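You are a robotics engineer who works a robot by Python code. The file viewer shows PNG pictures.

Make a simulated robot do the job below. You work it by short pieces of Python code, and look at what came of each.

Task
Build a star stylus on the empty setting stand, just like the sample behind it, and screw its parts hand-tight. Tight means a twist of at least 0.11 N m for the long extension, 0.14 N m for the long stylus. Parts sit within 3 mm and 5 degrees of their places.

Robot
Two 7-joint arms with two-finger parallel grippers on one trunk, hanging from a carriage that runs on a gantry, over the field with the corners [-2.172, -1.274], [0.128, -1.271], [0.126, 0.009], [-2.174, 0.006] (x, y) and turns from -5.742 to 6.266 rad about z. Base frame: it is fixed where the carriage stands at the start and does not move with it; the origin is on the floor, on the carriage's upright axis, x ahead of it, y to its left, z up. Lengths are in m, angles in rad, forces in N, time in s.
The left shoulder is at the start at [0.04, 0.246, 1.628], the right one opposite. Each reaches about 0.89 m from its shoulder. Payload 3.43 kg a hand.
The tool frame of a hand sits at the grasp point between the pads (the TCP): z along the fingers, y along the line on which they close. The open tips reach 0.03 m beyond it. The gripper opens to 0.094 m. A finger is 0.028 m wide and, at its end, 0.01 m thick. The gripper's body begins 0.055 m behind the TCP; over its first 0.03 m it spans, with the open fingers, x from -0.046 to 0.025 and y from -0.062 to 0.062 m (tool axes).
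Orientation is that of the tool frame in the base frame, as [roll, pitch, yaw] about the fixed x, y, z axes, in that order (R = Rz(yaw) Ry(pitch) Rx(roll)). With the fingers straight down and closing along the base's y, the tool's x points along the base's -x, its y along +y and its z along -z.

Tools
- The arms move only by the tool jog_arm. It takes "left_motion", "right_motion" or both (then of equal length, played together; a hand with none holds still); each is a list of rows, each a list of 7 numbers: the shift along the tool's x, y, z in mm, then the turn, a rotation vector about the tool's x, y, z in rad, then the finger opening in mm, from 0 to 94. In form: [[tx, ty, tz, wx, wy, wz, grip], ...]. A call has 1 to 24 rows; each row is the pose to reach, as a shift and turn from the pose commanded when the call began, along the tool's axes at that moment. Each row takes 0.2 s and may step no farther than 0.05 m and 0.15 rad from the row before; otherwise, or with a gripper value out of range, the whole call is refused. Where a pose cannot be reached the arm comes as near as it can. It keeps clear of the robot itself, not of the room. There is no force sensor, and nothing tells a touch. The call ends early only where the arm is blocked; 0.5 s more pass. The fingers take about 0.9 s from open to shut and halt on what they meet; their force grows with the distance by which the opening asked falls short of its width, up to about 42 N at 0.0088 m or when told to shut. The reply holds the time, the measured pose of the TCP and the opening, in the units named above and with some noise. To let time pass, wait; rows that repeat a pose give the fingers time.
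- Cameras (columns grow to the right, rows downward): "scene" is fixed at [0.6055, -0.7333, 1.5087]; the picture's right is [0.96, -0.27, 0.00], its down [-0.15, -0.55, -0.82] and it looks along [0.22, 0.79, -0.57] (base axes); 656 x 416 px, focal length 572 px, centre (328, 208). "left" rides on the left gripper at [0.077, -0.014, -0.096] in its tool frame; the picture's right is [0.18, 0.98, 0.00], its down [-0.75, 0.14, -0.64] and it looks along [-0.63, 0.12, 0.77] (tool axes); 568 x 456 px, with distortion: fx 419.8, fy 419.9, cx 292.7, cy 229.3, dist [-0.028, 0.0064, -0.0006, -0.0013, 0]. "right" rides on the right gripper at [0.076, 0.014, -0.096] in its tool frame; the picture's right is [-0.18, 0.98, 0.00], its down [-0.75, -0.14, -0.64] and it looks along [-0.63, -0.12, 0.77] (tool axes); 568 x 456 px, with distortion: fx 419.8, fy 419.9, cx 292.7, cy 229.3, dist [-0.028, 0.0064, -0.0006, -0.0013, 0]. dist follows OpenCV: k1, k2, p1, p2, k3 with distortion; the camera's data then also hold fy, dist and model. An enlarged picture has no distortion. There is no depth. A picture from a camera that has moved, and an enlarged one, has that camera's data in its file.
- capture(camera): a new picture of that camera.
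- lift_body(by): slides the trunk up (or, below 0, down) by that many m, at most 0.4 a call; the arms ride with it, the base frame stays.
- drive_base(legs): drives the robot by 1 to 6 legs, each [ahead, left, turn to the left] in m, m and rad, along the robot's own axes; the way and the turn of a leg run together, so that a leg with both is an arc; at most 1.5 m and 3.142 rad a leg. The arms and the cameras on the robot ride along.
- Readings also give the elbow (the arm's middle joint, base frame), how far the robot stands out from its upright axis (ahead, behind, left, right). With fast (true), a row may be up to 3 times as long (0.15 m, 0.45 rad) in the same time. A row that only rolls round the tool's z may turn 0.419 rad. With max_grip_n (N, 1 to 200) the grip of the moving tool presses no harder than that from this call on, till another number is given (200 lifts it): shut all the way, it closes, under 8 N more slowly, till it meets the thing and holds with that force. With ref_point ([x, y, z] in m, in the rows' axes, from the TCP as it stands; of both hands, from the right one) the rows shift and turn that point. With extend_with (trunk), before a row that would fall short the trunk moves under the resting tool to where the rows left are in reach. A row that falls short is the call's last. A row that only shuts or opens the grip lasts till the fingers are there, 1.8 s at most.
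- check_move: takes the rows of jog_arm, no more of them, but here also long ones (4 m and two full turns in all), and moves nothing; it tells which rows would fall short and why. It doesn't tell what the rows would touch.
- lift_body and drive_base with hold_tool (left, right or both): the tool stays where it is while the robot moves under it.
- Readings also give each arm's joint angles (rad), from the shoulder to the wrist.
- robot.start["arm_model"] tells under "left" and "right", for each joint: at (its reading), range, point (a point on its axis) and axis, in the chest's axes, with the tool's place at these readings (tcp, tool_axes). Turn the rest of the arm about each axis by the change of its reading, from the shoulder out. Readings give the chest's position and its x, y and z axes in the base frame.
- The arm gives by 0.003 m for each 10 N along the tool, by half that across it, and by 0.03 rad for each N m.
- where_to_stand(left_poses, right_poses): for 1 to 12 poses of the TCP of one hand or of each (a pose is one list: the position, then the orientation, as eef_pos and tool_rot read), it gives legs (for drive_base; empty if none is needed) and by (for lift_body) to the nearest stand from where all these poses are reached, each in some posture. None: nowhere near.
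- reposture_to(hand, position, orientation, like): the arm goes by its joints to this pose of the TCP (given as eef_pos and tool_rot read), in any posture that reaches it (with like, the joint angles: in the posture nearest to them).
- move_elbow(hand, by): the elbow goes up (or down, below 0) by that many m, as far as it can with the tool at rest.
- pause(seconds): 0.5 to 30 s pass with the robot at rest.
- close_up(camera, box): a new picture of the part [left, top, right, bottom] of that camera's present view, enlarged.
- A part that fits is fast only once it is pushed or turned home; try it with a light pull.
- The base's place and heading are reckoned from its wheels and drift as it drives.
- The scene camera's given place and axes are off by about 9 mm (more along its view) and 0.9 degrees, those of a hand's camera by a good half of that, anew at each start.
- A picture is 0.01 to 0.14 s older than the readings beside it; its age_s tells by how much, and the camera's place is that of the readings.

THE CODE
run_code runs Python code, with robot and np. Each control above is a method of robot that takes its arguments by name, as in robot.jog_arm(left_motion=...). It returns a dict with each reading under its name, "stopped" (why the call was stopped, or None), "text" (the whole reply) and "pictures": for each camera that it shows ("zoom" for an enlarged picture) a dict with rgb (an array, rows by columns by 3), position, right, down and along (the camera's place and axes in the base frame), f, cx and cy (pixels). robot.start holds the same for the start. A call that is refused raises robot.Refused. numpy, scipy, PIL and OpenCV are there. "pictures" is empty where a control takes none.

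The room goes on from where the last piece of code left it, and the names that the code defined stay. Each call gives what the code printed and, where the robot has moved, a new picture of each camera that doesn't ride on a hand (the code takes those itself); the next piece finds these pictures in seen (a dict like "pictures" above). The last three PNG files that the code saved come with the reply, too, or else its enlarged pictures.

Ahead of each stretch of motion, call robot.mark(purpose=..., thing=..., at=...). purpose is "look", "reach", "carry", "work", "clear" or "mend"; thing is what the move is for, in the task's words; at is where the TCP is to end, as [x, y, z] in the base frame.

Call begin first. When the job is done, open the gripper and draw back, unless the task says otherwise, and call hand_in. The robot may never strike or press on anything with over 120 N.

Request:
begin()

```text
The code runs in /workdir/runs/start0.
clock: 0.0
left_eef_pos: [0.5693, 0.1044, 1.1608]
left_tool_rot: [3.141, 0.001, -3.141]
left_grip_width: 0.0939
left_joint angles: [0.469, -0.122, -0.23, 1.196, -0.021, -1.679, 0.281]
left_elbow: [0.2171, 0.1974, 1.3427]
right_eef_pos: [0.5353, -0.3129, 1.1629]
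right_tool_rot: [3.141, 0.0, 3.141]
right_grip_width: 0.0939
right_joint angles: [0.326, 0.04, 0.138, 1.428, -0.037, -1.756, -0.106]
right_elbow: [0.1788, -0.2668, 1.317]
trunk travel left (down, up): [-0.781, 0.0]
robot x, y, heading: [0.0001, 0.002, -0.002]
stands out: [0.617, 0.094, 0.31, 0.374]
chest position: [-0.0, 0.0003, 1.6282]
chest axes: [[1.0, 0.0, 0.0], [0.0, 1.0, 0.0], [0.0, 0.0, 1.0]]
at 0 s; pictures: scene
```

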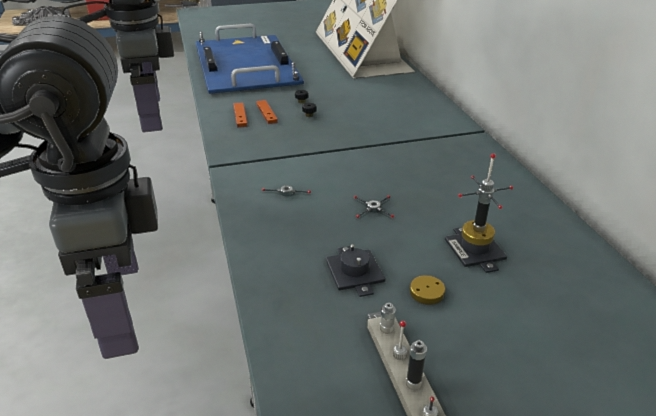

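```python
print(robot.start.keys())
for k,v in robot.start.items():
    if k not in('pictures',): print(k, v)
p=robot.start['pictures']['scene']
print({k:v for k,v in p.items() if k!='rgb'})
from PIL import Image
def sv(r,name,cam='zoom'):
    Image.fromarray(r['pictures'][cam]['rgb']).save(name)
    print({k:v for k,v in r['pictures'][cam].items() if k!='rgb'}, r['pictures'][cam]['rgb'].shape)
z1=robot.close_up(camera='scene',box=[420,140,540,280]); sv(z1,'a.png')
z2=robot.close_up(camera='scene',box=[315,220,465,316]); sv(z2,'b.png')
z3=robot.close_up(camera='scene',box=[330,290,490,416]); sv(z3,'c.png')
```

```text
dict_keys(['stopped', 'text', 'clock', 'left_eef_pos', 'left_tool_rot', 'left_grip_width', 'left_joint angles', 'left_elbow', 'right_eef_pos', 'right_tool_rot', 'right_grip_width', 'right_joint angles', 'right_elbow', 'trunk travel left (down, up)', 'robot x, y, heading', 'stands out', 'chest position', 'chest axes', 'pictures', 'arm_model'])
stopped None
text clock: 0.0
left_eef_pos: [0.5693, 0.1044, 1.1608]
left_tool_rot: [3.141, 0.001, -3.141]
left_grip_width: 0.0939
left_joint angles: [0.469, -0.122, -0.23, 1.196, -0.021, -1.679, 0.281]
left_elbow: [0.2171, 0.1974, 1.3427]
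right_eef_pos: [0.5353, -0.3129, 1.1629]
right_tool_rot: [3.141, 0.0, 3.141]
right_grip_width: 0.0939
right_joint angles: [0.326, 0.04, 0.138, 1.428, -0.037, -1.756, -0.106]
right_elbow: [0.1788, -0.2668, 1.317]
trunk travel left (down, up): [-0.781, 0.0]
robot x, y, heading: [0.0001, 0.002, -0.002]
stands out: [0.617, 0.094, 0.31, 0.374]
chest position: [-0.0, 0.0003, 1.6282]
chest axes: [[1.0, 0.0, 0.0], [0.0, 1.0, 0.0], [0.0, 0.0, 1.0]]
clock 0.0
left_eef_pos [0.5693, 0.1044, 1.1608]
left_tool_rot [3.141, 0.001, -3.141]
left_grip_width 0.0939
left_joint angles [0.469, -0.122, -0.23, 1.196, -0.021, -1.679, 0.281]
left_elbow [0.2171, 0.1974, 1.3427]
right_eef_pos [0.5353, -0.3129, 1.1629]
right_tool_rot [3.141, 0.0, 3.141]
right_grip_width 0.0939
right_joint angles [0.326, 0.04, 0.138, 1.428, -0.037, -1.756, -0.106]
right_elbow [0.1788, -0.2668, 1.317]
trunk travel left (down, up) [-0.781, 0.0]
robot x, y, heading [0.0001, 0.002, -0.002]
stands out [0.617, 0.094, 0.31, 0.374]
chest position [-0.0, 0.0003, 1.6282]
chest axes [[1.0, 0.0, 0.0], [0.0, 1.0, 0.0], [0.0, 0.0, 1.0]]
arm_model {'left': {'at': [0.47002, -0.12165, -0.22951, 1.1952, -0.02112, -1.67953, 0.28013], 'range': [[-1.15192, 2.96706], [-0.40143, 2.56563], [-2.56563, 2.56563], [0.03491, 2.51327], [-1.46608, 1.46608], [-2.00713, 2.00713], [-3.00197, 3.00197]], 'point': [[0.04, 0.1732, 0.0], [0.04, 0.2462, 0.0], [0.0857, 0.2338, -0.0899], [0.2191, 0.198, -0.2852], [0.4943, 0.125, -0.2856], [0.569, 0.1035, -0.2771], [0.569, 0.1035, -0.3321]], 'axis': [[0.0, -1.0, 0.0], [0.8915, 0.0, 0.4529], [-0.4496, 0.1213, 0.885], [-0.2564, -0.9666, 0.0023], [-0.1043, 0.03, 0.9941], [-0.2765, -0.961, 0.0], [0.0, 0.0, 1.0]], 'slides': [False, False, False, False, False, False, False], 'tcp': [0.569, 0.1035, -0.4671], 'tool_axes':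 [[-1.0, 0.0, 0.0], [0.0, 1.0, 0.0], [0.0, 0.0, -1.0]]}, 'right': {'at': [0.3269, 0.03944, 0.13718, 1.42716, -0.03735, -1.75632, -0.10612], 'range': [[-1.15192, 2.96706], [-0.40143, 2.56563], [-2.56563, 2.56563], [0.03491, 2.51327], [-1.46608, 1.46608], [-2.00713, 2.00713], [-3.00197, 3.00197]], 'point': [[0.04, -0.1732, 0.0], [0.04, -0.2462, 0.0], [0.0726, -0.2502, -0.0962], [0.178, -0.2638, -0.3105], [0.459, -0.3044, -0.289], [0.5354, -0.3125, -0.2746], [0.5354, -0.3125, -0.3296]], 'axis': [[0.0, -1.0, 0.0], [-0.9471, 0.0, -0.3211], [0.3208, -0.0395, -0.9463], [-0.1421, -0.9898, -0.0069], [0.1835, -0.0195, -0.9828], [-0.1058, -0.9944, 0.0], [0.0001, 0.0, -1.0]], 'slides': [False, False, False, False, False, False, False], 'tcp': [0.5354, -0.3125, -0.4646], 'tool_axes': [[-1.0, -0.0001, -0.0001], [-0.0001, 1.0, 0.0], [0.0001, 0.0, -1.0]]}}
{'position': array([ 0.6055, -0.7333,  1.5087]), 'right': array([ 0.9641, -0.2656,  0.    ]), 'down': array([-0.1506, -0.5468, -0.8236]), 'along': array([ 0.2187,  0.7941, -0.5671]), 'f': 571.5, 'cx': 328.0, 'cy': 208.0, 'age_s': 0.055}
{'position': array([ 0.6055, -0.7333,  1.5087]), 'right': array([ 0.9641, -0.2656,  0.    ]), 'down': array([-0.1506, -0.5468, -0.8236]), 'along': array([ 0.2187,  0.7941, -0.5671]), 'f': 1698.1, 'cx': -123.7, 'cy': 202.1, 'age_s': 0.055} (416, 656, 3)
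{'position': array([ 0.6055, -0.7333,  1.5087]), 'right': array([ 0.9641, -0.2656,  0.    ]), 'down': array([-0.1506, -0.5468, -0.8236]), 'along': array([ 0.2187,  0.7941, -0.5671]), 'f': 2476.4, 'cx': 59.3, 'cy': -52.0, 'age_s': 0.055} (416, 656, 3)
{'position': array([ 0.6055, -0.7333,  1.5087]), 'right': array([ 0.9641, -0.2656,  0.    ]), 'down': array([-0.1506, -0.5468, -0.8236]), 'along': array([ 0.2187,  0.7941, -0.5671]), 'f': 1886.8, 'cx': 57.3, 'cy': -270.7, 'age_s': 0.055} (416, 656, 3)
at 0 s; pictures: a.png, b.png, c.png
```

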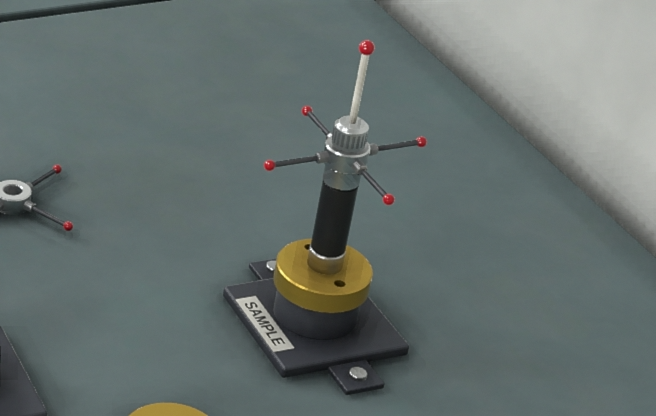

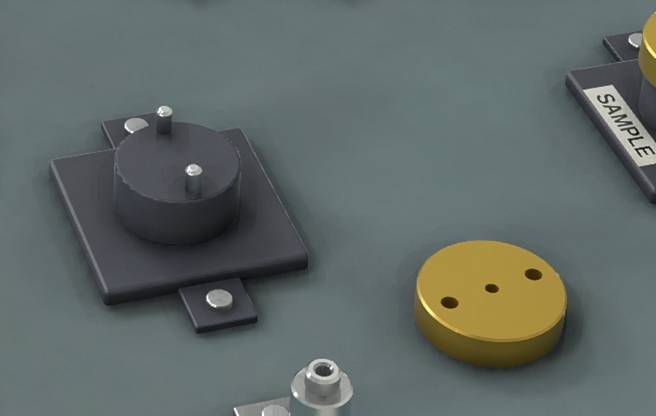

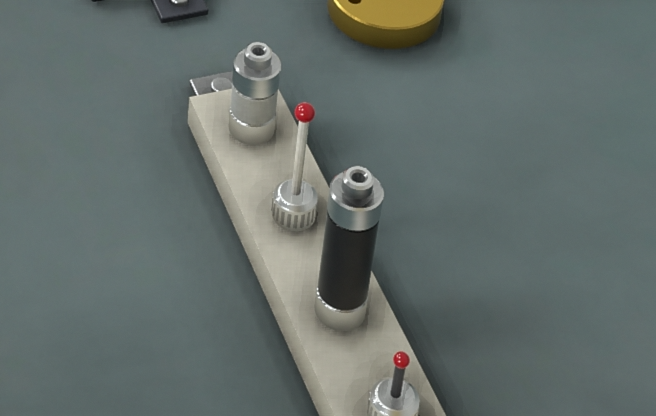

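```python
z4=robot.close_up(camera='scene',box=[250,165,410,245]); sv(z4,'a.png')
l=robot.capture(camera='left'); sv(l,'b.png','left')
r=robot.capture(camera='right'); sv(r,'c.png','right')
```

```text
{'position': array([ 0.6055, -0.7333,  1.5087]), 'right': array([ 0.9641, -0.2656,  0.    ]), 'down': array([-0.1506, -0.5468, -0.8236]), 'along': array([ 0.2187,  0.7941, -0.5671]), 'f': 2343.0, 'cx': 319.8, 'cy': 220.3, 'age_s': 0.055} (416, 656, 3)
{'position': array([0.493 , 0.0878, 1.2562]), 'right': array([-1.835e-01,  9.830e-01,  3.000e-04]), 'down': array([0.753 , 0.1403, 0.6429]), 'along': array([ 0.632 ,  0.1182, -0.766 ]), 'f': 419.8, 'cx': 292.7, 'cy': 229.3, 'fy': 419.9, 'dist': array([-0.028 ,  0.0064, -0.0006, -0.0013,  0.    ]), 'model': 'radial', 'age_s': 0.049} (456, 568, 3)
{'position': array([ 0.4586, -0.2982,  1.26  ]), 'right': array([ 1.842e-01,  9.829e-01, -6.000e-04]), 'down': array([ 0.753 , -0.1408,  0.6429]), 'along': array([ 0.6318, -0.1189, -0.766 ]), 'f': 419.8, 'cx': 292.7, 'cy': 229.3, 'fy': 419.9, 'dist': array([-0.028 ,  0.0064, -0.0006, -0.0013,  0.    ]), 'model': 'radial', 'age_s': 0.028} (456, 568, 3)
at 0 s; pictures: a.png, b.png, c.png
```

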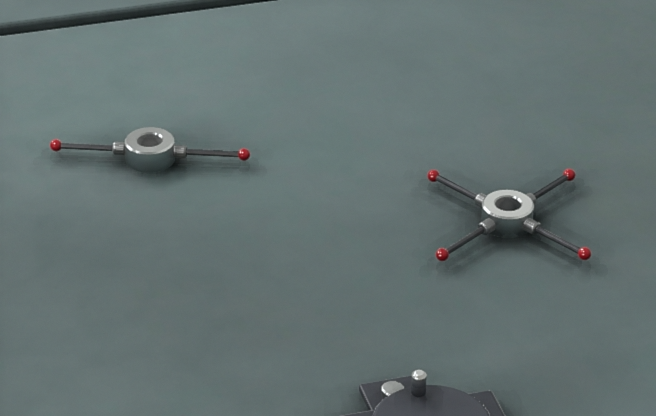

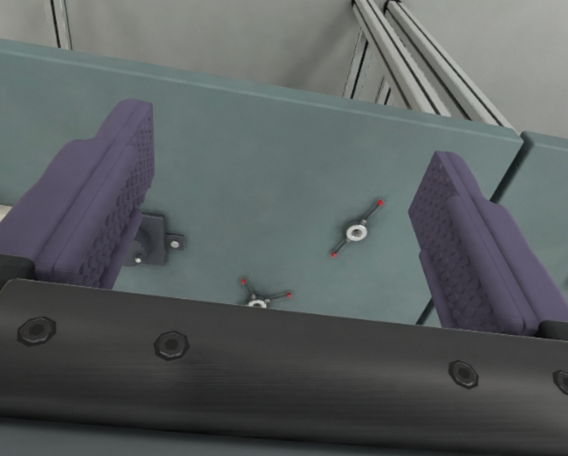

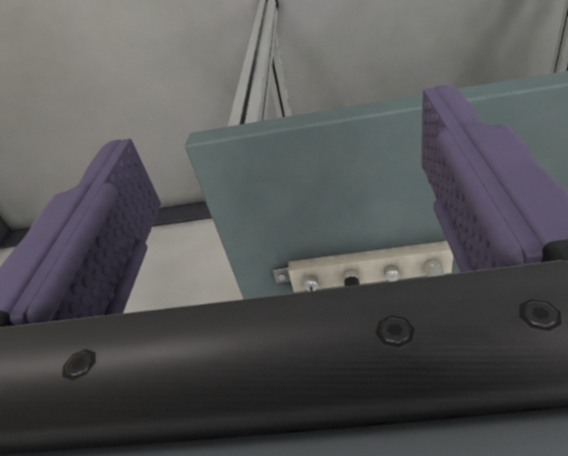

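```python
import cv2
from scipy.spatial.transform import Rotation as Rot
def ray(p,u,v):
    if 'dist' in p and p.get('dist') is not None:
        K=np.array([[p['f'],0,p['cx']],[0,p.get('fy',p['f']),p['cy']],[0,0,1.]])
        x,y=cv2.undistortPoints(np.array([[[u,v]]],float),K,np.array(p['dist']))[0,0]
    else:
        x=(u-p['cx'])/p['f']; y=(v-p['cy'])/p['f']
    d=np.array(p['along'])+x*np.array(p['right'])+y*np.array(p['down'])
    return np.array(p['position'],float), d/np.linalg.norm(d)
def tri(*rs):
    A=np.zeros((3,3));b=np.zeros(3)
    for o,d in rs:
        M=np.eye(3)-np.outer(d,d);A+=M;b+=M@o
    X=np.linalg.solve(A,b)
    return X,[round(float(np.linalg.norm(np.cross(X-o,d))*1000),2) for o,d in rs]
def onz(p,u,v,z):
    o,d=ray(p,u,v); return o+d*(z-o[2])/d[2]
def proj(p,X):
    X=np.array(X)-p['position']
    c=np.array([X@p['right'],X@p['down'],X@p['along']])
    if 'dist' in p:
        K=np.array([[p['f'],0,p['cx']],[0,p.get('fy',p['f']),p['cy']],[0,0,1.]])
        return cv2.projectPoints(c[None],np.zeros(3),np.zeros(3),K,np.array(p['dist']))[0][0,0]
    return np.array([p['cx']+p['f']*c[0]/c[2],p['cy']+p['f']*c[1]/c[2]])
def reds(p,amin=3):
    im=p['rgb'].astype(float)
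    m=((im[...,0]>1.6*im[...,1])&(im[...,0]>1.6*im[...,2])&(im[...,0]>70)).astype(np.uint8)
    m=cv2.morphologyEx(m,cv2.MORPH_CLOSE,np.ones((3,3),np.uint8))
    cs,_=cv2.findContours(m,cv2.RETR_EXTERNAL,cv2.CHAIN_APPROX_NONE)
    out=[]
    for c in cs:
        h=cv2.convexHull(c);M=cv2.moments(h)
        if M['m00']>=amin: out.append((round(M['m10']/M['m00'],2),round(M['m01']/M['m00'],2),round(M['m00'],1)))
    return out
np.set_printoptions(precision=4,suppress=True)
Z1,Z2,Z3,Z4=[z['pictures']['zoom'] for z in (z1,z2,z3,z4)]
zl=robot.close_up(camera='left',box=[215,180,400,320]); sv(zl,'a.png'); ZL=zl['pictures']['zoom']
zr=robot.close_up(camera='right',box=[260,220,470,320]); sv(zr,'b.png'); ZR=zr['pictures']['zoom']
zl2=robot.close_up(camera='left',box=[100,190,210,290]); sv(zl2,'c.png'); ZL2=zl2['pictures']['zoom']
for n,p in (('Z1',Z1),('Z3',Z3),('Z4',Z4),('ZL',ZL),('ZR',ZR)): print(n,reds(p))
```

```text
{'position': array([0.493 , 0.0878, 1.2562]), 'right': array([-0.1835,  0.983 ,  0.0003]), 'down': array([0.753 , 0.1403, 0.6429]), 'along': array([ 0.632 ,  0.1182, -0.766 ]), 'f': 1284.1, 'cx': 238.0, 'cy': 162.7, 'age_s': 0.049} (453, 568, 3)
{'position': array([ 0.4586, -0.2982,  1.26  ]), 'right': array([ 0.1842,  0.9829, -0.0006]), 'down': array([ 0.753 , -0.1408,  0.6429]), 'along': array([ 0.6318, -0.1189, -0.766 ]), 'f': 1127.1, 'cx': 87.8, 'cy': 116.2, 'age_s': 0.028} (453, 568, 3)
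{'position': array([0.493 , 0.0878, 1.2562]), 'right': array([-0.1835,  0.983 ,  0.0003]), 'down': array([0.753 , 0.1403, 0.6429]), 'along': array([ 0.632 ,  0.1182, -0.766 ]), 'f': 1893.9, 'cx': 907.1, 'cy': 177.6, 'age_s': 0.049} (453, 568, 3)
Z1 [(67.54, 225.53, 48.0), (387.93, 198.94, 82.5), (56.97, 168.07, 30.0), (269.04, 165.02, 78.0), (421.09, 141.46, 61.5), (305.87, 110.04, 55.0), (366.23, 47.51, 145.5)]
Z3 [(400.66, 359.59, 190.0), (303.87, 112.18, 292.0)]
Z4 [(441.41, 253.59, 92.0), (583.65, 252.72, 99.5), (432.25, 174.69, 73.0), (569.05, 173.32, 70.0), (243.12, 153.47, 78.5), (55.01, 144.44, 75.0)]
ZL [(226.11, 363.56, 118.5), (86.67, 321.57, 139.0), (363.55, 240.71, 138.5), (506.15, 80.7, 196.5)]
ZR []
at 0 s; pictures: a.png, b.png, c.png
```

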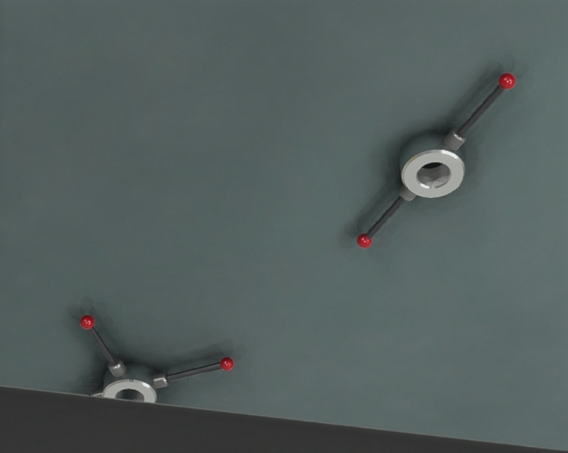

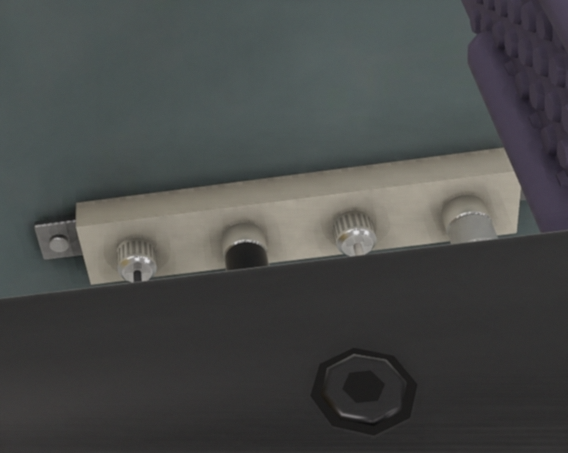

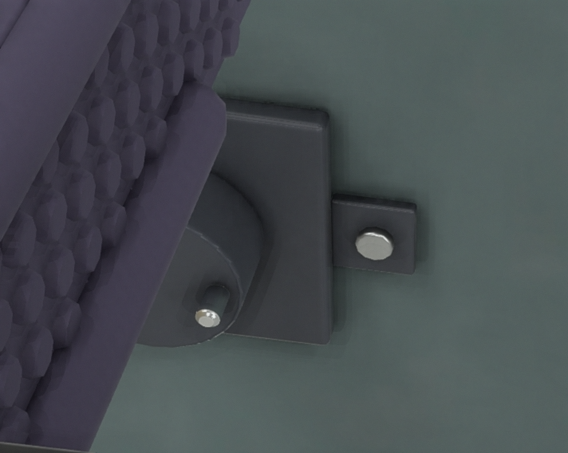

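```python
pairs=[((55.01,144.44),(506.15,80.7)),((243.12,153.47),(363.55,240.71)),((432.25,174.69),(226.11,363.56)),((441.41,253.59),(86.67,321.57))]
for a,b in pairs: print(tri(ray(Z4,*a),ray(ZL,*b)))
print('pin',tri(ray(Z2,164,112),ray(ZL2,208,318)))
print('bolt',tri(ray(Z2,136,125),ray(ZL2,374,245)))
print('long stylus body top',tri(ray(Z3,296,193),ray(ZR,356,243)))
print('short stylus body top',tri(ray(Z3,395,396),ray(ZR,137,270)))
z5=robot.close_up(camera='scene',box=[435,145,535,215]); sv(z5,'a.png'); Z5=z5['pictures']['zoom']
z6=robot.close_up(camera='scene',box=[430,205,530,275]); sv(z6,'b.png'); Z6=z6['pictures']['zoom']
z7=robot.close_up(camera='scene',box=[360,295,460,395]); sv(z7,'c.png'); Z7=z7['pictures']['zoom']
```

```text
(array([0.7375, 0.2289, 0.8921]), [1.43, 1.43])
(array([0.8243, 0.1996, 0.8899]), [0.95, 0.95])
(array([0.908 , 0.16  , 0.8878]), [0.7, 0.7])
(array([0.893, 0.098, 0.887]), [1.18, 1.18])
pin (array([ 0.8445, -0.0224,  0.9189]), [2.35, 2.35])
bolt (array([0.8438, 0.0111, 0.8865]), [2.0, 2.0])
long stylus body top (array([ 0.8407, -0.2482,  0.9119]), [0.45, 0.45])
short stylus body top (array([ 0.8413, -0.3473,  0.9103]), [0.1, 0.1])
{'position': array([ 0.6055, -0.7333,  1.5087]), 'right': array([ 0.9641, -0.2656,  0.    ]), 'down': array([-0.1506, -0.5468, -0.8236]), 'along': array([ 0.2187,  0.7941, -0.5671]), 'f': 3396.2, 'cx': -605.0, 'cy': 374.4, 'age_s': 0.055} (416, 656, 3)
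{'position': array([ 0.6055, -0.7333,  1.5087]), 'right': array([ 0.9641, -0.2656,  0.    ]), 'down': array([-0.1506, -0.5468, -0.8236]), 'along': array([ 0.2187,  0.7941, -0.5671]), 'f': 3396.2, 'cx': -575.3, 'cy': 17.8, 'age_s': 0.055} (416, 656, 3)
{'position': array([ 0.6055, -0.7333,  1.5087]), 'right': array([ 0.9641, -0.2656,  0.    ]), 'down': array([-0.1506, -0.5468, -0.8236]), 'along': array([ 0.2187,  0.7941, -0.5671]), 'f': 2377.3, 'cx': -13.1, 'cy': -361.9, 'age_s': 0.055} (416, 656, 3)
at 0 s; pictures: a.png, b.png, c.png
```

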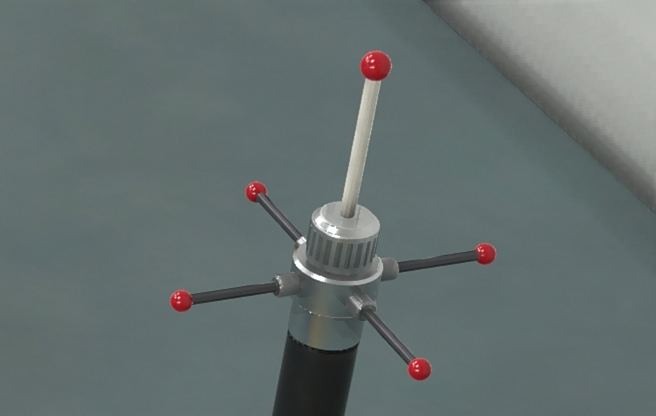

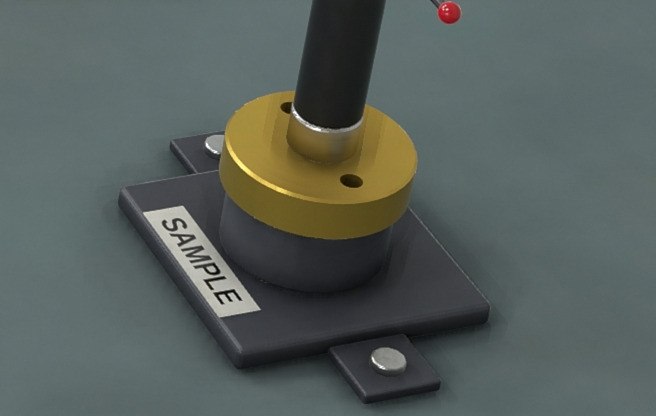

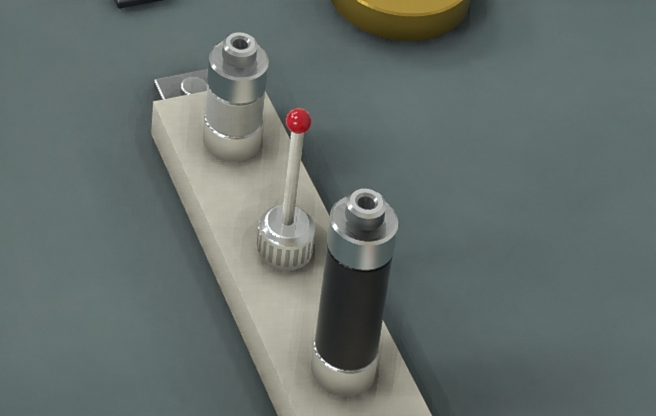

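```python
zt=0.88
print('stand top',onz(Z2,178,160,0.909), onz(Z2,116,163,0.909), onz(Z2,240,158,0.909))
print('pins',onz(Z2,164,112,0.919),onz(Z2,193,171,0.919))
print('plate holes',onz(Z2,449,302,0.893),onz(Z2,491,288,0.893),onz(Z2,533,274,0.893))
print('plate edge',onz(Z2,416,290,0.893),onz(Z2,566,288,0.893))
print('star',[onz(Z4,*a,0.887) for a in [(441.41,253.59),(583.65,252.72),(569.05,173.32),(432.25,174.69)]])
print('sample bolt',onz(Z6,388,358,0.8865),onz(Z6,215,144,0.8865),'stand bolt',onz(Z2,219,298,0.8865),onz(Z2,136,125,0.8865))
print('sample hole',onz(Z6,351,181,0.922),onz(Z6,288,107,0.922))
print(reds(Z5))
def onvert(p,u,v,xy):
    o,d=ray(p,u,v); t=((np.array(xy)-o[:2])@d[:2])/(d[:2]@d[:2]); return o+t*d
sxy=(onz(Z6,388,358,0.8865)+onz(Z6,215,144,0.8865))[:2]/2
print('sample xy',sxy)
for n,uv in dict(ball=(375.5,66),bodytop=(346,217),starmid=(335,280)).items(): print(n,onvert(Z5,*uv,sxy))
print('plate top',onvert(Z6,321,146,sxy))
print('ext top',onvert(Z7,366,202,(0.841,-0.298)),onvert(Z7,364,217,(0.841,-0.298)),onvert(Z7,345,372,(0.841,-0.298)))
print('stylus ball',onvert(Z7,298,120,(0.841,-0.248)),onvert(Z7,286,248,(0.841,-0.248)))
print('short ext top',onvert(Z7,239,43,(0.841,-0.198)))
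S=robot.start['pictures']['scene']
print('table edge',onz(S,210,168,zt),onz(S,256,410,zt),onz(S,486,132,zt))
D=[np.pi,0,np.pi]
poses=[[0.92,-0.12,0.91]+D,[0.845,-0.042,0.95]+D,[0.845,-0.042,1.1]+D,[0.841,-0.298,1.05]+D,[0.94,0.12,0.91]+D]
for kw in ('left_poses','right_poses'):
    try:
        r=robot.where_to_stand(**{kw:poses}); print(r['text'])
    except Exception as e: print(e)
```

```text
stand top [ 0.8425 -0.0424  0.909 ] [ 0.8193 -0.0379  0.909 ] [ 0.8656 -0.0475  0.909 ]
pins [ 0.8422 -0.025   0.919 ] [ 0.842  -0.0615  0.919 ]
plate holes [ 0.9192 -0.1272  0.893 ] [ 0.9369 -0.1243  0.893 ] [ 0.9549 -0.1214  0.893 ]
plate edge [ 0.91   -0.1181  0.893 ] [ 0.9633 -0.1316  0.893 ]
star [array([0.8919, 0.0965, 0.887 ]), array([0.955 , 0.0798, 0.887 ]), array([0.9717, 0.1438, 0.887 ]), array([0.9077, 0.1602, 0.887 ])]
sample bolt [ 1.0624 -0.0973  0.8865] [1.0609 0.0079 0.8865] stand bolt [ 0.8418 -0.0964  0.8865] [0.8419 0.009  0.8865]
sample hole [ 1.0643 -0.0608  0.922 ] [ 1.0637 -0.0235  0.922 ]
[(418.84, 368.74, 371.5), (180.95, 300.59, 350.0), (484.7, 253.44, 301.5), (255.06, 191.1, 279.5), (375.06, 65.52, 671.0)]
sample xy [ 1.0617 -0.0447]
ball [ 1.0632 -0.0458  1.0674]
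bodytop [ 1.063  -0.0456  1.0205]
starmid [ 1.0631 -0.0457  1.0001]
plate top [ 1.0627 -0.0454  0.9237]
ext top [ 0.8411 -0.2981  0.9752] [ 0.8411 -0.2981  0.9688] [ 0.8415 -0.2982  0.8982]
stylus ball [ 0.8408 -0.2479  0.9593] [ 0.8412 -0.2481  0.8999]
short ext top [ 0.8405 -0.1978  0.9457]
table edge [0.6427 0.3616 0.88  ] [ 0.6377 -0.2686  0.88  ] [1.2997 0.3568 0.88  ]
legs: [[0.1266, -0.1503, 0.0], [0.0, 0.0, -1.047]]
by: -0.5
legs: [[0.1264, -0.0003, 0.0], [0.0, 0.0, 1.047]]
by: -0.5
at 0 s; pictures: scene
```

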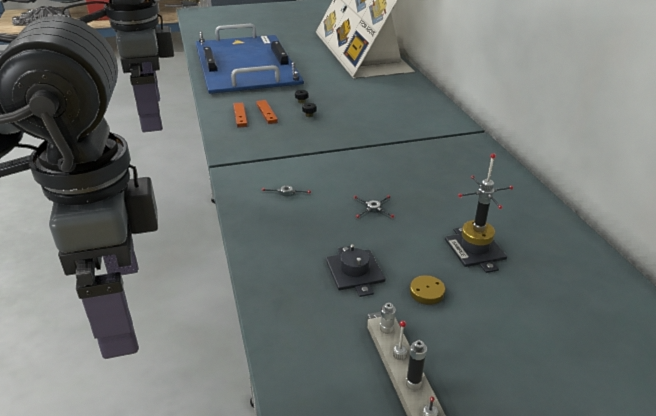

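```python
from scipy.optimize import least_squares
AM=robot.start['arm_model']['right']
def fk(q,AM=AM):
    R=np.eye(3);t=np.zeros(3);pts=[]
    for i in range(7):
        a=np.array(AM['axis'][i]);a/=np.linalg.norm(a);p=np.array(AM['point'][i])
        pts.append(R@p+t)
        Ri=Rot.from_rotvec(a*(q[i]-AM['at'][i])).as_matrix()
        t=R@(p-Ri@p)+t; R=R@Ri
    return R@np.array(AM['tcp'])+t, R@np.array(AM['tool_axes']).T, np.array(pts)
def Rdown(psi): return Rot.from_euler('xyz',[np.pi,0,np.pi+psi]).as_matrix()
rng=np.array(AM['range'])
def ik(P,Rt,chest,h,q0):
    Rc=Rot.from_euler('z',h).as_matrix()
    Pc=Rc.T@(np.array(P)-chest);Rcc=Rc.T@Rt
    def f(q):
        p,R,_=fk(q)
        return np.r_[(p-Pc)*100,Rot.from_matrix(R.T@Rcc).as_rotvec()*30,(q-q0)*0.05]
    s=least_squares(f,np.clip(q0,rng[:,0]+.06,rng[:,1]-.06),bounds=(rng[:,0]+.05,rng[:,1]-.05))
    p,R,pts=fk(s.x)
    return s.x,np.linalg.norm(p-Pc),Rc@pts[3]+chest
for h in (0.8,1.05):
  for dz in (-0.25,-0.33,-0.42):
    ch=np.array([0.126,0,1.628+dz]);q=np.array(AM['at']);print('h',h,'dz',dz)
    for P in ([0.937,-0.124,0.912],[0.842,-0.043,0.94],[0.841,-0.298,1.0],[0.842,-0.043,1.06],[0.932,0.12,0.912]):
        q,e,el=ik(P,Rdown(0),ch,h,q);print('  ',np.round(q,2),round(e*1000,1),np.round(el,2))
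f1=robot.close_up(camera='right',box=[60,120,200,260]); sv(f1,'a.png')
f2=robot.close_up(camera='right',box=[390,70,530,210]); sv(f2,'b.png')
f3=robot.close_up(camera='scene',box=[40,240,190,370]); sv(f3,'c.png')
```

```text
h 0.8 dz -0.25
   [ 0.57  0.47  0.62  0.82  0.07 -1.54 -0.03] 0.0 [ 0.58 -0.13  1.14]
   [ 0.33  0.24  0.52  1.39  0.15 -1.8   0.09] 0.0 [ 0.49 -0.12  1.08]
   [ 0.23  0.43  1.04  1.45  0.02 -1.93 -0.31] 0.0 [ 0.51 -0.2   1.09]
   [ 0.4   0.27  0.55  1.56  0.   -1.96  0.19] 27.2 [ 0.51 -0.11  1.09]
   [ 1.05  0.34  0.19  0.18  0.   -1.24  0.41] 7.0 [ 0.62 -0.02  1.25]
h 0.8 dz -0.33
   [ 0.56  0.48  0.6   1.04  0.1  -1.76 -0.05] 0.0 [ 0.58 -0.13  1.06]
   [ 0.38  0.25  0.56  1.52  0.   -1.96  0.19] 8.3 [ 0.5  -0.11  1.01]
   [ 0.27  0.47  1.03  1.51 -0.   -1.96 -0.3 ] 33.2 [ 0.52 -0.2   1.02]
   [ 0.46  0.3   0.54  1.6   0.   -1.96  0.19] 62.6 [ 0.53 -0.1   1.02]
   [ 0.92  0.31  0.23  0.63  0.05 -1.58  0.37] 0.0 [ 0.6  -0.02  1.13]
h 0.8 dz -0.42
   [ 0.63  0.52  0.6   1.17  0.   -1.96  0.03] 2.9 [ 0.59 -0.13  0.99]
   [ 0.44  0.29  0.54  1.59  0.   -1.96  0.19] 49.7 [ 0.52 -0.11  0.93]
   [ 0.33  0.56  1.    1.53 -0.   -1.96 -0.3 ] 73.0 [ 0.55 -0.21  0.95]
   [ 0.58  0.36  0.5   1.59  0.   -1.96  0.19] 100.4 [ 0.56 -0.1   0.96]
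   [ 0.94  0.32  0.21  0.84  0.04 -1.82  0.38] 0.0 [ 0.6  -0.02  1.04]
h 1.05 dz -0.25
   [ 0.3   0.53  1.02  1.02  0.09 -1.62 -0.14] 0.0 [ 0.58 -0.1   1.12]
   [ 0.15  0.26  0.88  1.55  0.16 -1.84 -0.01] 0.0 [ 0.49 -0.08  1.06]
   [ 0.05  0.45  1.44  1.49  0.03 -1.94 -0.43] 0.0 [ 0.52 -0.16  1.09]
   [ 0.21  0.29  0.93  1.72  0.   -1.96  0.09] 34.8 [ 0.5  -0.07  1.07]
   [ 0.6   0.44  0.56  0.8   0.07 -1.53  0.29] 0.0 [ 0.59 -0.    1.15]
h 1.05 dz -0.33
   [ 0.29  0.55  0.99  1.21  0.13 -1.83 -0.16] 0.0 [ 0.58 -0.1   1.04]
   [ 0.2   0.27  0.93  1.68  0.   -1.96  0.09] 16.8 [ 0.5  -0.07  0.99]
   [ 0.06  0.51  1.45  1.55  0.   -1.96 -0.41] 35.3 [ 0.54 -0.16  1.02]
   [ 0.24  0.32  0.92  1.8   0.   -1.96  0.09] 68.4 [ 0.52 -0.07  1.  ]
   [ 0.6   0.44  0.55  1.03  0.05 -1.76  0.31] 0.0 [ 0.59 -0.    1.07]
h 1.05 dz -0.42
   [ 0.36  0.62  1.    1.3  -0.   -1.96 -0.06] 17.8 [ 0.6  -0.1   0.97]
   [ 0.23  0.31  0.92  1.77  0.   -1.96  0.09] 56.1 [ 0.51 -0.07  0.9 ]
   [ 0.07  0.59  1.44  1.58  0.   -1.96 -0.41] 74.6 [ 0.56 -0.17  0.95]
   [ 0.3   0.4   0.89  1.83  0.   -1.96  0.09] 104.2 [ 0.55 -0.07  0.93]
   [ 0.66  0.48  0.53  1.16 -0.   -1.96  0.35] 1.5 [0.61 0.   0.99]
{'position': array([ 0.4586, -0.2982,  1.26  ]), 'right': array([ 0.1842,  0.9829, -0.0006]), 'down': array([ 0.753 , -0.1408,  0.6429]), 'along': array([ 0.6318, -0.1189, -0.766 ]), 'f': 1348.3, 'cx': 809.3, 'cy': 353.5, 'age_s': 0.028} (453, 568, 3)
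{'position': array([ 0.4586, -0.2982,  1.26  ]), 'right': array([ 0.1842,  0.9829, -0.0006]), 'down': array([ 0.753 , -0.1408,  0.6429]), 'along': array([ 0.6318, -0.1189, -0.766 ]), 'f': 1340.3, 'cx': -255.9, 'cy': 514.7, 'age_s': 0.028} (453, 568, 3)
{'position': array([ 0.6055, -0.7333,  1.5087]), 'right': array([ 0.9641, -0.2656,  0.    ]), 'down': array([-0.1506, -0.5468, -0.8236]), 'along': array([ 0.2187,  0.7941, -0.5671]), 'f': 1828.7, 'cx': 1009.6, 'cy': -102.4, 'age_s': 0.055} (416, 656, 3)
at 0 s; pictures: a.png, b.png, c.png
```

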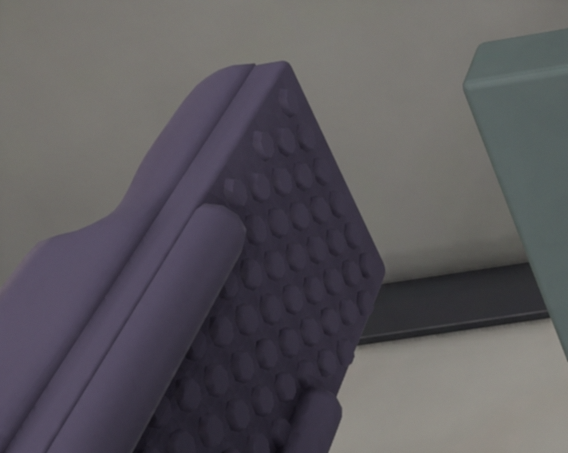

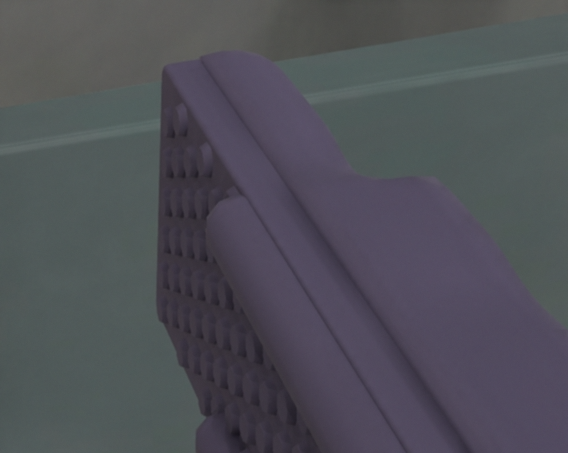

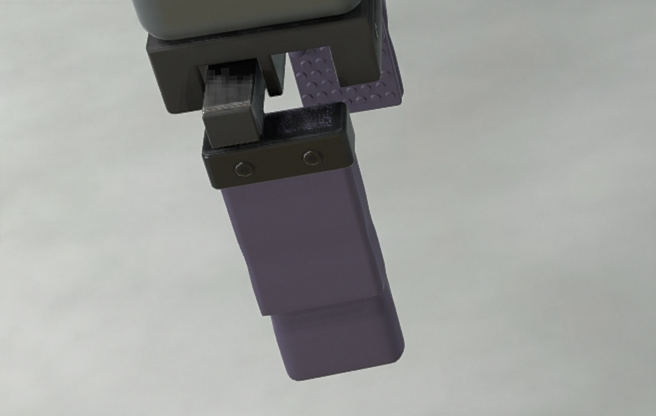

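```python
for h in (1.05,1.25):
  for dz in (-0.12,-0.16,-0.2):
    ch=np.array([0.126,0,1.628+dz]);q=np.array(AM['at']);print('h',h,'dz',dz)
    for P in ([0.937,-0.124,0.912],[0.842,-0.043,0.94],[0.841,-0.298,0.93],[0.841,-0.298,1.05],[0.842,-0.043,1.04],[0.842,-0.043,1.08],[0.932,0.12,0.912]):
        q,e,el=ik(P,Rdown(0),ch,h,q);print('  ',np.round(q,2),round(e*1000,1),np.round(el,2))
F1=f1['pictures']['zoom'];F2=f2['pictures']['zoom']
# finger tip corners in the tool frame, by the nominal camera
def pose(r,h='right'):
    return np.array(r[h+'_eef_pos']),Rot.from_euler('xyz',r[h+'_tool_rot']).as_matrix()
print(f1.keys())
P0,R0=pose(robot.start)
for p,uv,y in ((F1,(288,62),-.047),(F1,(386,272),-.047),(F2,(163,67),.047),(F2,(156,312),.047)):
    o,d=ray(p,*uv);o=R0.T@(o-P0);d=R0.T@d
    print(o,o+d*(y-o[1])/d[1])
```

```text
h 1.05 dz -0.12
   [ 0.48  0.75  0.92  0.18  0.   -1.04 -0.06] 3.3 [ 0.64 -0.11  1.31]
   [ 0.18  0.23  0.93  1.19  0.11 -1.48 -0.  ] 0.0 [ 0.49 -0.07  1.19]
   [ 0.03  0.45  1.45  0.93 -0.12 -1.38 -0.3 ] 0.0 [ 0.52 -0.16  1.22]
   [ 0.06  0.41  1.49  1.33 -0.13 -1.74 -0.31] 0.0 [ 0.51 -0.15  1.21]
   [ 0.16  0.23  0.94  1.48  0.01 -1.76  0.09] 0.0 [ 0.48 -0.08  1.19]
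   [ 0.18  0.25  0.93  1.57  0.01 -1.87  0.09] 0.0 [ 0.49 -0.08  1.19]
   [ 0.75  0.52  0.49  0.18  0.   -1.02  0.35] 23.1 [0.62 0.01 1.32]
h 1.05 dz -0.16
   [ 0.34  0.6   1.01  0.63 -0.   -1.31 -0.06] 0.0 [ 0.6  -0.1   1.22]
   [ 0.16  0.22  0.92  1.32  0.08 -1.6   0.03] 0.0 [ 0.48 -0.08  1.15]
   [ 0.04  0.42  1.47  1.09 -0.12 -1.51 -0.3 ] 0.0 [ 0.51 -0.16  1.17]
   [ 0.07  0.43  1.49  1.41 -0.13 -1.84 -0.32] 0.0 [ 0.52 -0.15  1.17]
   [ 0.18  0.24  0.94  1.57 -0.01 -1.87  0.1 ] 0.0 [ 0.49 -0.08  1.15]
   [ 0.19  0.27  0.93  1.64  0.   -1.96  0.09] 2.8 [ 0.5  -0.07  1.16]
   [ 0.8   0.55  0.47  0.18  0.   -1.1   0.35] 6.1 [0.63 0.01 1.29]
h 1.05 dz -0.2
   [ 0.31  0.55  1.02  0.84  0.04 -1.47 -0.1 ] 0.0 [ 0.58 -0.1   1.17]
   [ 0.16  0.23  0.91  1.43  0.12 -1.71  0.  ] 0.0 [ 0.48 -0.08  1.11]
   [ 0.05  0.41  1.46  1.22 -0.06 -1.63 -0.36] 0.0 [ 0.51 -0.15  1.13]
   [ 0.07  0.45  1.47  1.49 -0.06 -1.94 -0.37] 0.0 [ 0.52 -0.16  1.14]
   [ 0.19  0.27  0.93  1.64  0.   -1.96  0.09] 2.8 [ 0.5  -0.07  1.12]
   [ 0.2   0.28  0.93  1.69  0.   -1.96  0.09] 21.4 [ 0.5  -0.07  1.12]
   [ 0.67  0.47  0.54  0.54  0.07 -1.34  0.28] 0.0 [0.61 0.01 1.21]
h 1.25 dz -0.12
   [ 0.16  0.77  1.32  0.33 -0.05 -1.11 -0.1 ] 0.0 [ 0.63 -0.08  1.29]
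   [ 0.08  0.23  1.25  1.26  0.01 -1.5  -0.02] 0.0 [ 0.48 -0.04  1.19]
   [-0.14  0.48  1.78  0.86 -0.19 -1.36 -0.32] 0.0 [ 0.53 -0.14  1.23]
   [-0.08  0.44  1.83  1.27 -0.22 -1.73 -0.34] 0.0 [ 0.53 -0.12  1.22]
   [ 0.09  0.22  1.28  1.54 -0.09 -1.78  0.06] 0.0 [ 0.48 -0.04  1.19]
   [ 0.1   0.24  1.28  1.63 -0.09 -1.88  0.05] 0.0 [ 0.49 -0.03  1.19]
   [ 0.59  0.68  0.76  0.18  0.   -1.04  0.28] 5.5 [0.64 0.04 1.31]
h 1.25 dz -0.16
   [ 0.12  0.62  1.36  0.71 -0.01 -1.34 -0.14] 0.0 [ 0.6  -0.07  1.21]
   [ 0.07  0.22  1.24  1.39  0.05 -1.62 -0.05] 0.0 [ 0.48 -0.04  1.15]
   [-0.11  0.45  1.79  1.04 -0.14 -1.5  -0.38] 0.0 [ 0.53 -0.13  1.18]
   [-0.07  0.46  1.82  1.37 -0.15 -1.83 -0.4 ] 0.0 [ 0.53 -0.12  1.18]
   [ 0.09  0.24  1.26  1.63 -0.04 -1.88  0.02] 0.0 [ 0.49 -0.04  1.15]
   [ 0.09  0.27  1.24  1.69  0.   -1.96 -0.01] 5.6 [ 0.5  -0.04  1.15]
   [ 0.46  0.55  0.85  0.59  0.08 -1.3   0.2 ] 0.0 [0.6  0.03 1.23]
h 1.25 dz -0.2
   [ 0.12  0.58  1.36  0.9   0.04 -1.49 -0.19] 0.0 [ 0.58 -0.07  1.16]
   [ 0.06  0.22  1.22  1.49  0.1  -1.73 -0.08] 0.0 [ 0.48 -0.04  1.11]
   [-0.09  0.43  1.79  1.17 -0.07 -1.62 -0.44] 0.0 [ 0.52 -0.12  1.14]
   [-0.08  0.48  1.8   1.44 -0.07 -1.93 -0.45] 0.0 [ 0.54 -0.13  1.14]
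   [ 0.09  0.27  1.24  1.69  0.   -1.96 -0.01] 5.6 [ 0.5  -0.04  1.11]
   [ 0.09  0.28  1.24  1.75  0.   -1.96 -0.01] 23.9 [ 0.5  -0.04  1.11]
   [ 0.41  0.51  0.86  0.82  0.08 -1.45  0.2 ] 0.0 [0.59 0.03 1.17]
dict_keys(['stopped', 'text', '3.21 times; it has an f, cx and cy of its own', 'pictures'])
[ 0.0767  0.0147 -0.0971] [ 0.0243 -0.047   0.022 ]
[ 0.0767  0.0147 -0.0971] [-0.0011 -0.047   0.0213]
[ 0.0767  0.0147 -0.0971] [0.0166 0.047  0.0377]
[ 0.0767  0.0147 -0.0971] [-0.0141  0.047   0.0394]
at 0 s; pictures: none, as the robot has not moved
```

```python
th=1.2
A=np.array([[np.sin(th),-(1-np.cos(th))],[1-np.cos(th),np.sin(th)]])/th
ab=np.linalg.solve(A,[0.122,-0.008]);print(ab)
robot.mark(purpose='reach',thing='adapter plate (gold disc)',at=[0.937,-0.124,0.914])
r=robot.drive_base(legs=[[float(ab[0]),float(ab[1]),th]]);print(r['text'])
if not r['stopped']:
    r=robot.lift_body(by=-0.16);print(r['text'])
c=robot.capture(camera='right');print(c.keys());sv(c,'a.png','right')
```

```text
[ 0.1022 -0.0802]
clock: 3.5
left_eef_pos: [0.2291, 0.5613, 1.1604]
left_tool_rot: [3.141, 0.0, -1.938]
left_grip_width: 0.0939
left_joint angles: [0.469, -0.122, -0.229, 1.196, -0.021, -1.679, 0.279]
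left_elbow: [0.0132, 0.2672, 1.3413]
right_eef_pos: [0.6058, 0.3794, 1.1631]
right_tool_rot: [3.141, 0.0, -1.94]
right_grip_width: 0.0939
right_joint angles: [0.326, 0.04, 0.136, 1.428, -0.037, -1.756, -0.106]
right_elbow: [0.4322, 0.0626, 1.3173]
trunk travel left (down, up): [-0.781, 0.0]
robot x, y, heading: [0.1243, -0.0072, 1.205]
stands out: [0.617, 0.094, 0.31, 0.375]
chest position: [0.1216, -0.0071, 1.6272]
chest axes: [[0.3597, 0.9331, 0.0], [-0.9331, 0.3597, 0.0], [0.0, 0.0, 1.0]]
clock: 6.0
left_eef_pos: [0.2289, 0.5602, 1.0012]
left_tool_rot: [3.141, 0.0, -1.938]
left_grip_width: 0.0939
left_joint angles: [0.469, -0.122, -0.223, 1.196, -0.051, -1.679, 0.304]
left_elbow: [0.0149, 0.2682, 1.1826]
right_eef_pos: [0.6048, 0.3793, 1.0033]
right_tool_rot: [3.141, 0.0, -1.939]
right_grip_width: 0.0939
right_joint angles: [0.326, 0.04, 0.136, 1.426, -0.035, -1.754, -0.108]
right_elbow: [0.4323, 0.0635, 1.1578]
trunk travel left (down, up): [-0.621, 0.16]
robot x, y, heading: [0.1243, -0.0072, 1.205]
stands out: [0.617, 0.094, 0.31, 0.374]
chest position: [0.1202, -0.0079, 1.469]
chest axes: [[0.3595, 0.9332, 0.0], [-0.9332, 0.3595, 0.0], [0.0, 0.0, 1.0]]
dict_keys(['stopped', 'text', 'taken', 'pictures'])
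{'position': array([0.5623, 0.3135, 1.099 ]), 'right': array([-0.8513,  0.5247,  0.0003]), 'down': array([0.4022, 0.6524, 0.6423]), 'along': array([ 0.3369,  0.5469, -0.7664]), 'f': 419.8, 'cx': 292.7, 'cy': 229.3, 'fy': 419.9, 'dist': array([-0.028 ,  0.0064, -0.0006, -0.0013,  0.    ]), 'model': 'radial', 'age_s': 0.04} (456, 568, 3)
at 6 s; pictures: scene, a.png
```

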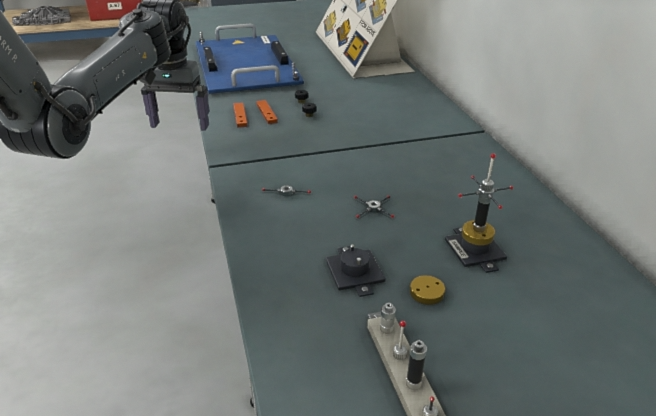

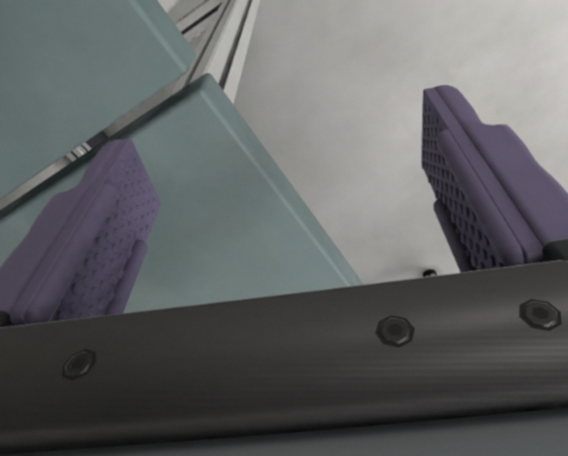

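```python
import time
print(c['taken'],c['text'])
for i in range(4):
    cc=robot.capture(camera='right')['pictures']['right'];print(cc['position'],cc['along'],cc['age_s']);time.sleep(0.1)
# nominal mount
p0=robot.start['pictures']['right']
Rcam0=np.array([p0['right'],p0['down'],p0['along']]).T
print(R0.T@Rcam0)
CMD=[np.array(r['right_eef_pos']),Rot.from_euler('xyz',r['right_tool_rot']).as_matrix()]
GR=[94.0]
def psi_of(R): return np.arctan2(-R[1,0],-R[0,0])
PSI=[psi_of(CMD[1])]
def ease(n):
    t=np.arange(1,n+1)/n
    return 0.5*(t*t*(3-2*t))+0.5*t
from scipy.interpolate import PchipInterpolator
def plan(wps,vmax=0.04,wmax=0.14,nmin=2):
    # wps: list of [x,y,z,psi,grip]; a smooth path from the commanded pose, fingers straight down
    W=np.array([list(CMD[0])+[PSI[0],GR[0]]]+[list(w) for w in wps],float)
    seg=np.maximum(np.linalg.norm(np.diff(W[:,:3],axis=0),axis=1)/vmax,np.abs(np.diff(W[:,3]))/wmax)+1e-3
    s=np.r_[0,np.cumsum(seg)]
    f=PchipInterpolator(s,W,axis=0)
    n=max(nmin,int(np.ceil(s[-1])))
    while True:
        Q=np.vstack([W[0],f(ease(n)*s[-1])])
        if (np.linalg.norm(np.diff(Q[:,:3],axis=0),axis=1).max()<=min(0.049,vmax*1.25) and np.abs(np.diff(Q[:,3])).max()<=wmax*1.05): break
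        n+=1
    return Q[1:]
def torows(Q):
    rows=[]
    for q in Q:
        t=CMD[1].T@(q[:3]-CMD[0])*1000
        Rrel=CMD[1].T@Rdown(q[3])
        w=Rot.from_matrix(Rrel).as_rotvec()
        rows.append([float(x) for x in (*t,*w,min(94,max(0,q[4])))])
    return rows
LOG=[]
def run(Q,**kw):
    for i in range(0,len(Q),24):
        q=Q[i:i+24]
        r=robot.jog_arm(right_motion=torows(q),**kw)
        CMD[0]=q[-1,:3].copy();CMD[1]=Rdown(q[-1,3]);PSI[0]=q[-1,3];GR[0]=q[-1,4]
        LOG.append((q[-1].copy(),r))
        if r['stopped'] or 'short' in r['text']: print(r['text']);break
    show(r);return r
def show(r):
    P,R=pose(r)
    print('t',r['clock'],'P',P,'err mm',np.round((P-CMD[0])*1000,1),'rot err',np.round(Rot.from_matrix(R@CMD[1].T).as_rotvec(),4),'grip',r['right_grip_width'],'\n q',r['right_joint angles'],'chest',r['chest position'],'stopped',r['stopped'])
TC=np.array([0.0765,0.014,-0.096]);RC=R0.T@Rcam0
def vcam(P,psi):
    R=Rdown(psi);C=R@RC
    return dict(position=np.array(P)+R@TC,right=C[:,0],down=C[:,1],along=C[:,2],f=419.8,cx=292.7,cy=229.3)
pts=dict(stand=(0.842,-0.043,0.91),star=(0.932,0.12,0.887),plate=(0.937,-0.124,0.893),sample=(1.062,-0.045,0.92),samplestar=(1.062,-0.045,1.0),ext=(0.841,-0.298,0.975),sty=(0.841,-0.248,0.96))
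for P,ps in (((0.78,0.06,1.04),-0.1),((0.80,0.06,1.04),-0.3),((0.92,-0.07,1.02),-1.3),((0.937,-0.124,0.97),-1.41)):
    v=vcam(P,ps);print(P,ps,{k:np.round(proj(v,x)).tolist() for k,x in pts.items()})
Q=plan([[0.78,0.06,1.04,-0.15,94]]);print(len(Q))
print(robot.check_move(right_motion=torows(Q))['text'])
```

```text
taken
[0.5623 0.3135 1.099 ] [ 0.3369  0.5469 -0.7664] 0.04
[0.5623 0.3135 1.099 ] [ 0.3369  0.5469 -0.7664] 0.04
[0.5623 0.3135 1.099 ] [ 0.3369  0.5469 -0.7664] 0.04
[0.5623 0.3135 1.099 ] [ 0.3369  0.5469 -0.7664] 0.04
[[-0.1836 -0.7531 -0.6319]
 [ 0.983  -0.14   -0.119 ]
 [ 0.0012 -0.643   0.7659]]
(0.78, 0.06, 1.04) -0.1 {'stand': [171.0, 202.0], 'star': [424.0, 227.0], 'plate': [142.0, 296.0], 'sample': [271.0, 384.0], 'samplestar': [267.0, 474.0], 'ext': [-203.0, 347.0], 'sty': [-127.0, 316.0]}
(0.8, 0.06, 1.04) -0.3 {'stand': [185.0, 198.0], 'star': [455.0, 184.0], 'plate': [181.0, 300.0], 'sample': [324.0, 373.0], 'samplestar': [330.0, 464.0], 'ext': [-117.0, 383.0], 'sty': [-60.0, 347.0]}
(0.92, -0.07, 1.02) -1.3 {'stand': [124.0, 7.0], 'star': [409.0, -704.0], 'plate': [314.0, 161.0], 'sample': [608.0, 63.0], 'samplestar': [756.0, 150.0], 'ext': [156.0, 422.0], 'sty': [152.0, 364.0]}
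(0.937, -0.124, 0.97) -1.41 {'stand': [-48.0, -127.0], 'star': [150.0, -3122.0], 'plate': [294.0, 110.0], 'sample': [768.0, -144.0], 'samplestar': [1378.0, -171.0], 'ext': [128.0, 474.0], 'sty': [110.0, 403.0]}
12
every row is in reach
at 6 s; pictures: scene
```

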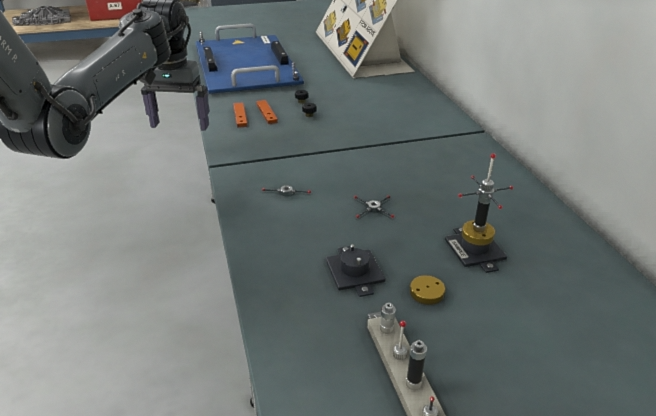

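```python
W1=(0.81,0.05,1.035);ps=-0.5
v=vcam(W1,ps);print({k:np.round(proj(v,x)).tolist() for k,x in pts.items()})
robot.mark(purpose='reach',thing='adapter plate (gold disc)',at=[0.937,-0.124,0.914])
r=run(plan([[*W1,ps,94]]))
PIC={}
def cap(name,cam='right',fn=None):
    p=robot.capture(camera=cam)['pictures'][cam];PIC[name]=p
    Image.fromarray(p['rgb']).save(fn or name+'.png');return p
def zoom(name,box,cam='right',save=True):
    p=robot.close_up(camera=cam,box=[int(round(b)) for b in box])['pictures']['zoom'];PIC[name]=p
    if save: Image.fromarray(p['rgb']).save(name+'.png')
    return p
p=cap('v1');print(p['position'],CMD[1].T@(p['position']-CMD[0]))
```

```text
{'stand': [214.0, 201.0], 'star': [499.0, 138.0], 'plate': [231.0, 305.0], 'sample': [389.0, 363.0], 'samplestar': [408.0, 458.0], 'ext': [-28.0, 417.0], 'sty': [14.0, 378.0]}
t 9.9 P [0.8132 0.0501 1.0356] err mm [3.2 0.1 0.6] rot err [ 0.0073  0.0017 -0.0006] grip 0.0939 
 q [0.108, 0.202, 0.908, 1.656, 0.141, -1.885, 0.646] chest [0.1202, -0.0079, 1.4685] stopped None
[0.7512 0.0983 1.1321] [ 0.0748  0.0142 -0.0971]
at 10 s; pictures: scene, v1.png
```

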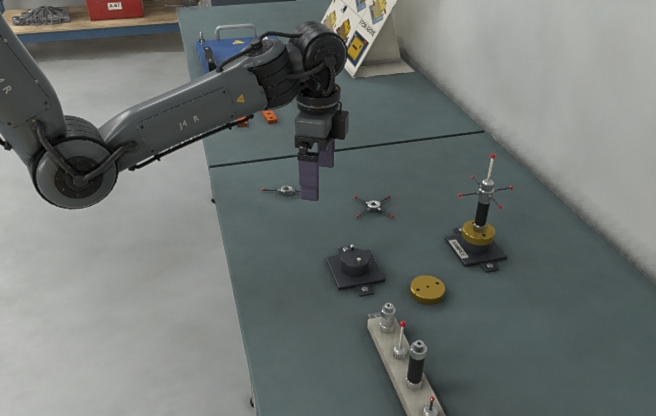

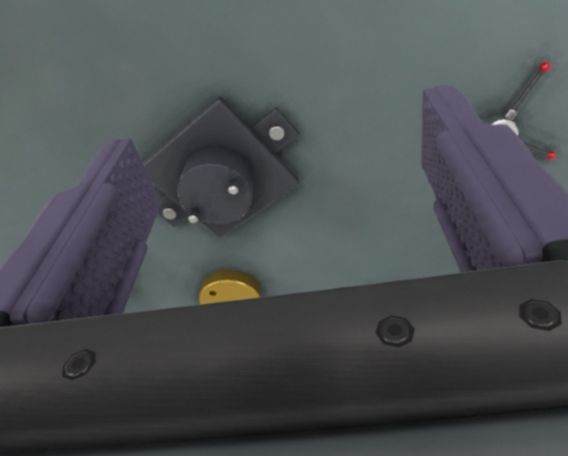

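```python
P,R=pose(r);print(R.T@(p['position']-P)); print(R.T@np.array([p['right'],p['down'],p['along']]).T)
a=zoom('v1a',[150,155,260,243]);b=zoom('v1b',[215,105,310,200]);c_=zoom('v1c',[185,250,280,326],save=False);d=zoom('v1d',[470,50,568,170],save=False)
print(reds(d))
Image.fromarray(np.hstack([c_['rgb'],d['rgb']])).save('v1cd.png')
s=zoom('s1f',[280,130,360,210],'scene',save=False)
```

```text
[ 0.078   0.0131 -0.096 ]
[[-0.1825 -0.7535 -0.6317]
 [ 0.9832 -0.1395 -0.1177]
 [ 0.0006 -0.6425  0.7663]]
[(431.24, 397.12, 849.0), (409.18, 64.33, 1330.0)]
at 10 s; pictures: v1a.png, v1b.png, v1cd.png
```

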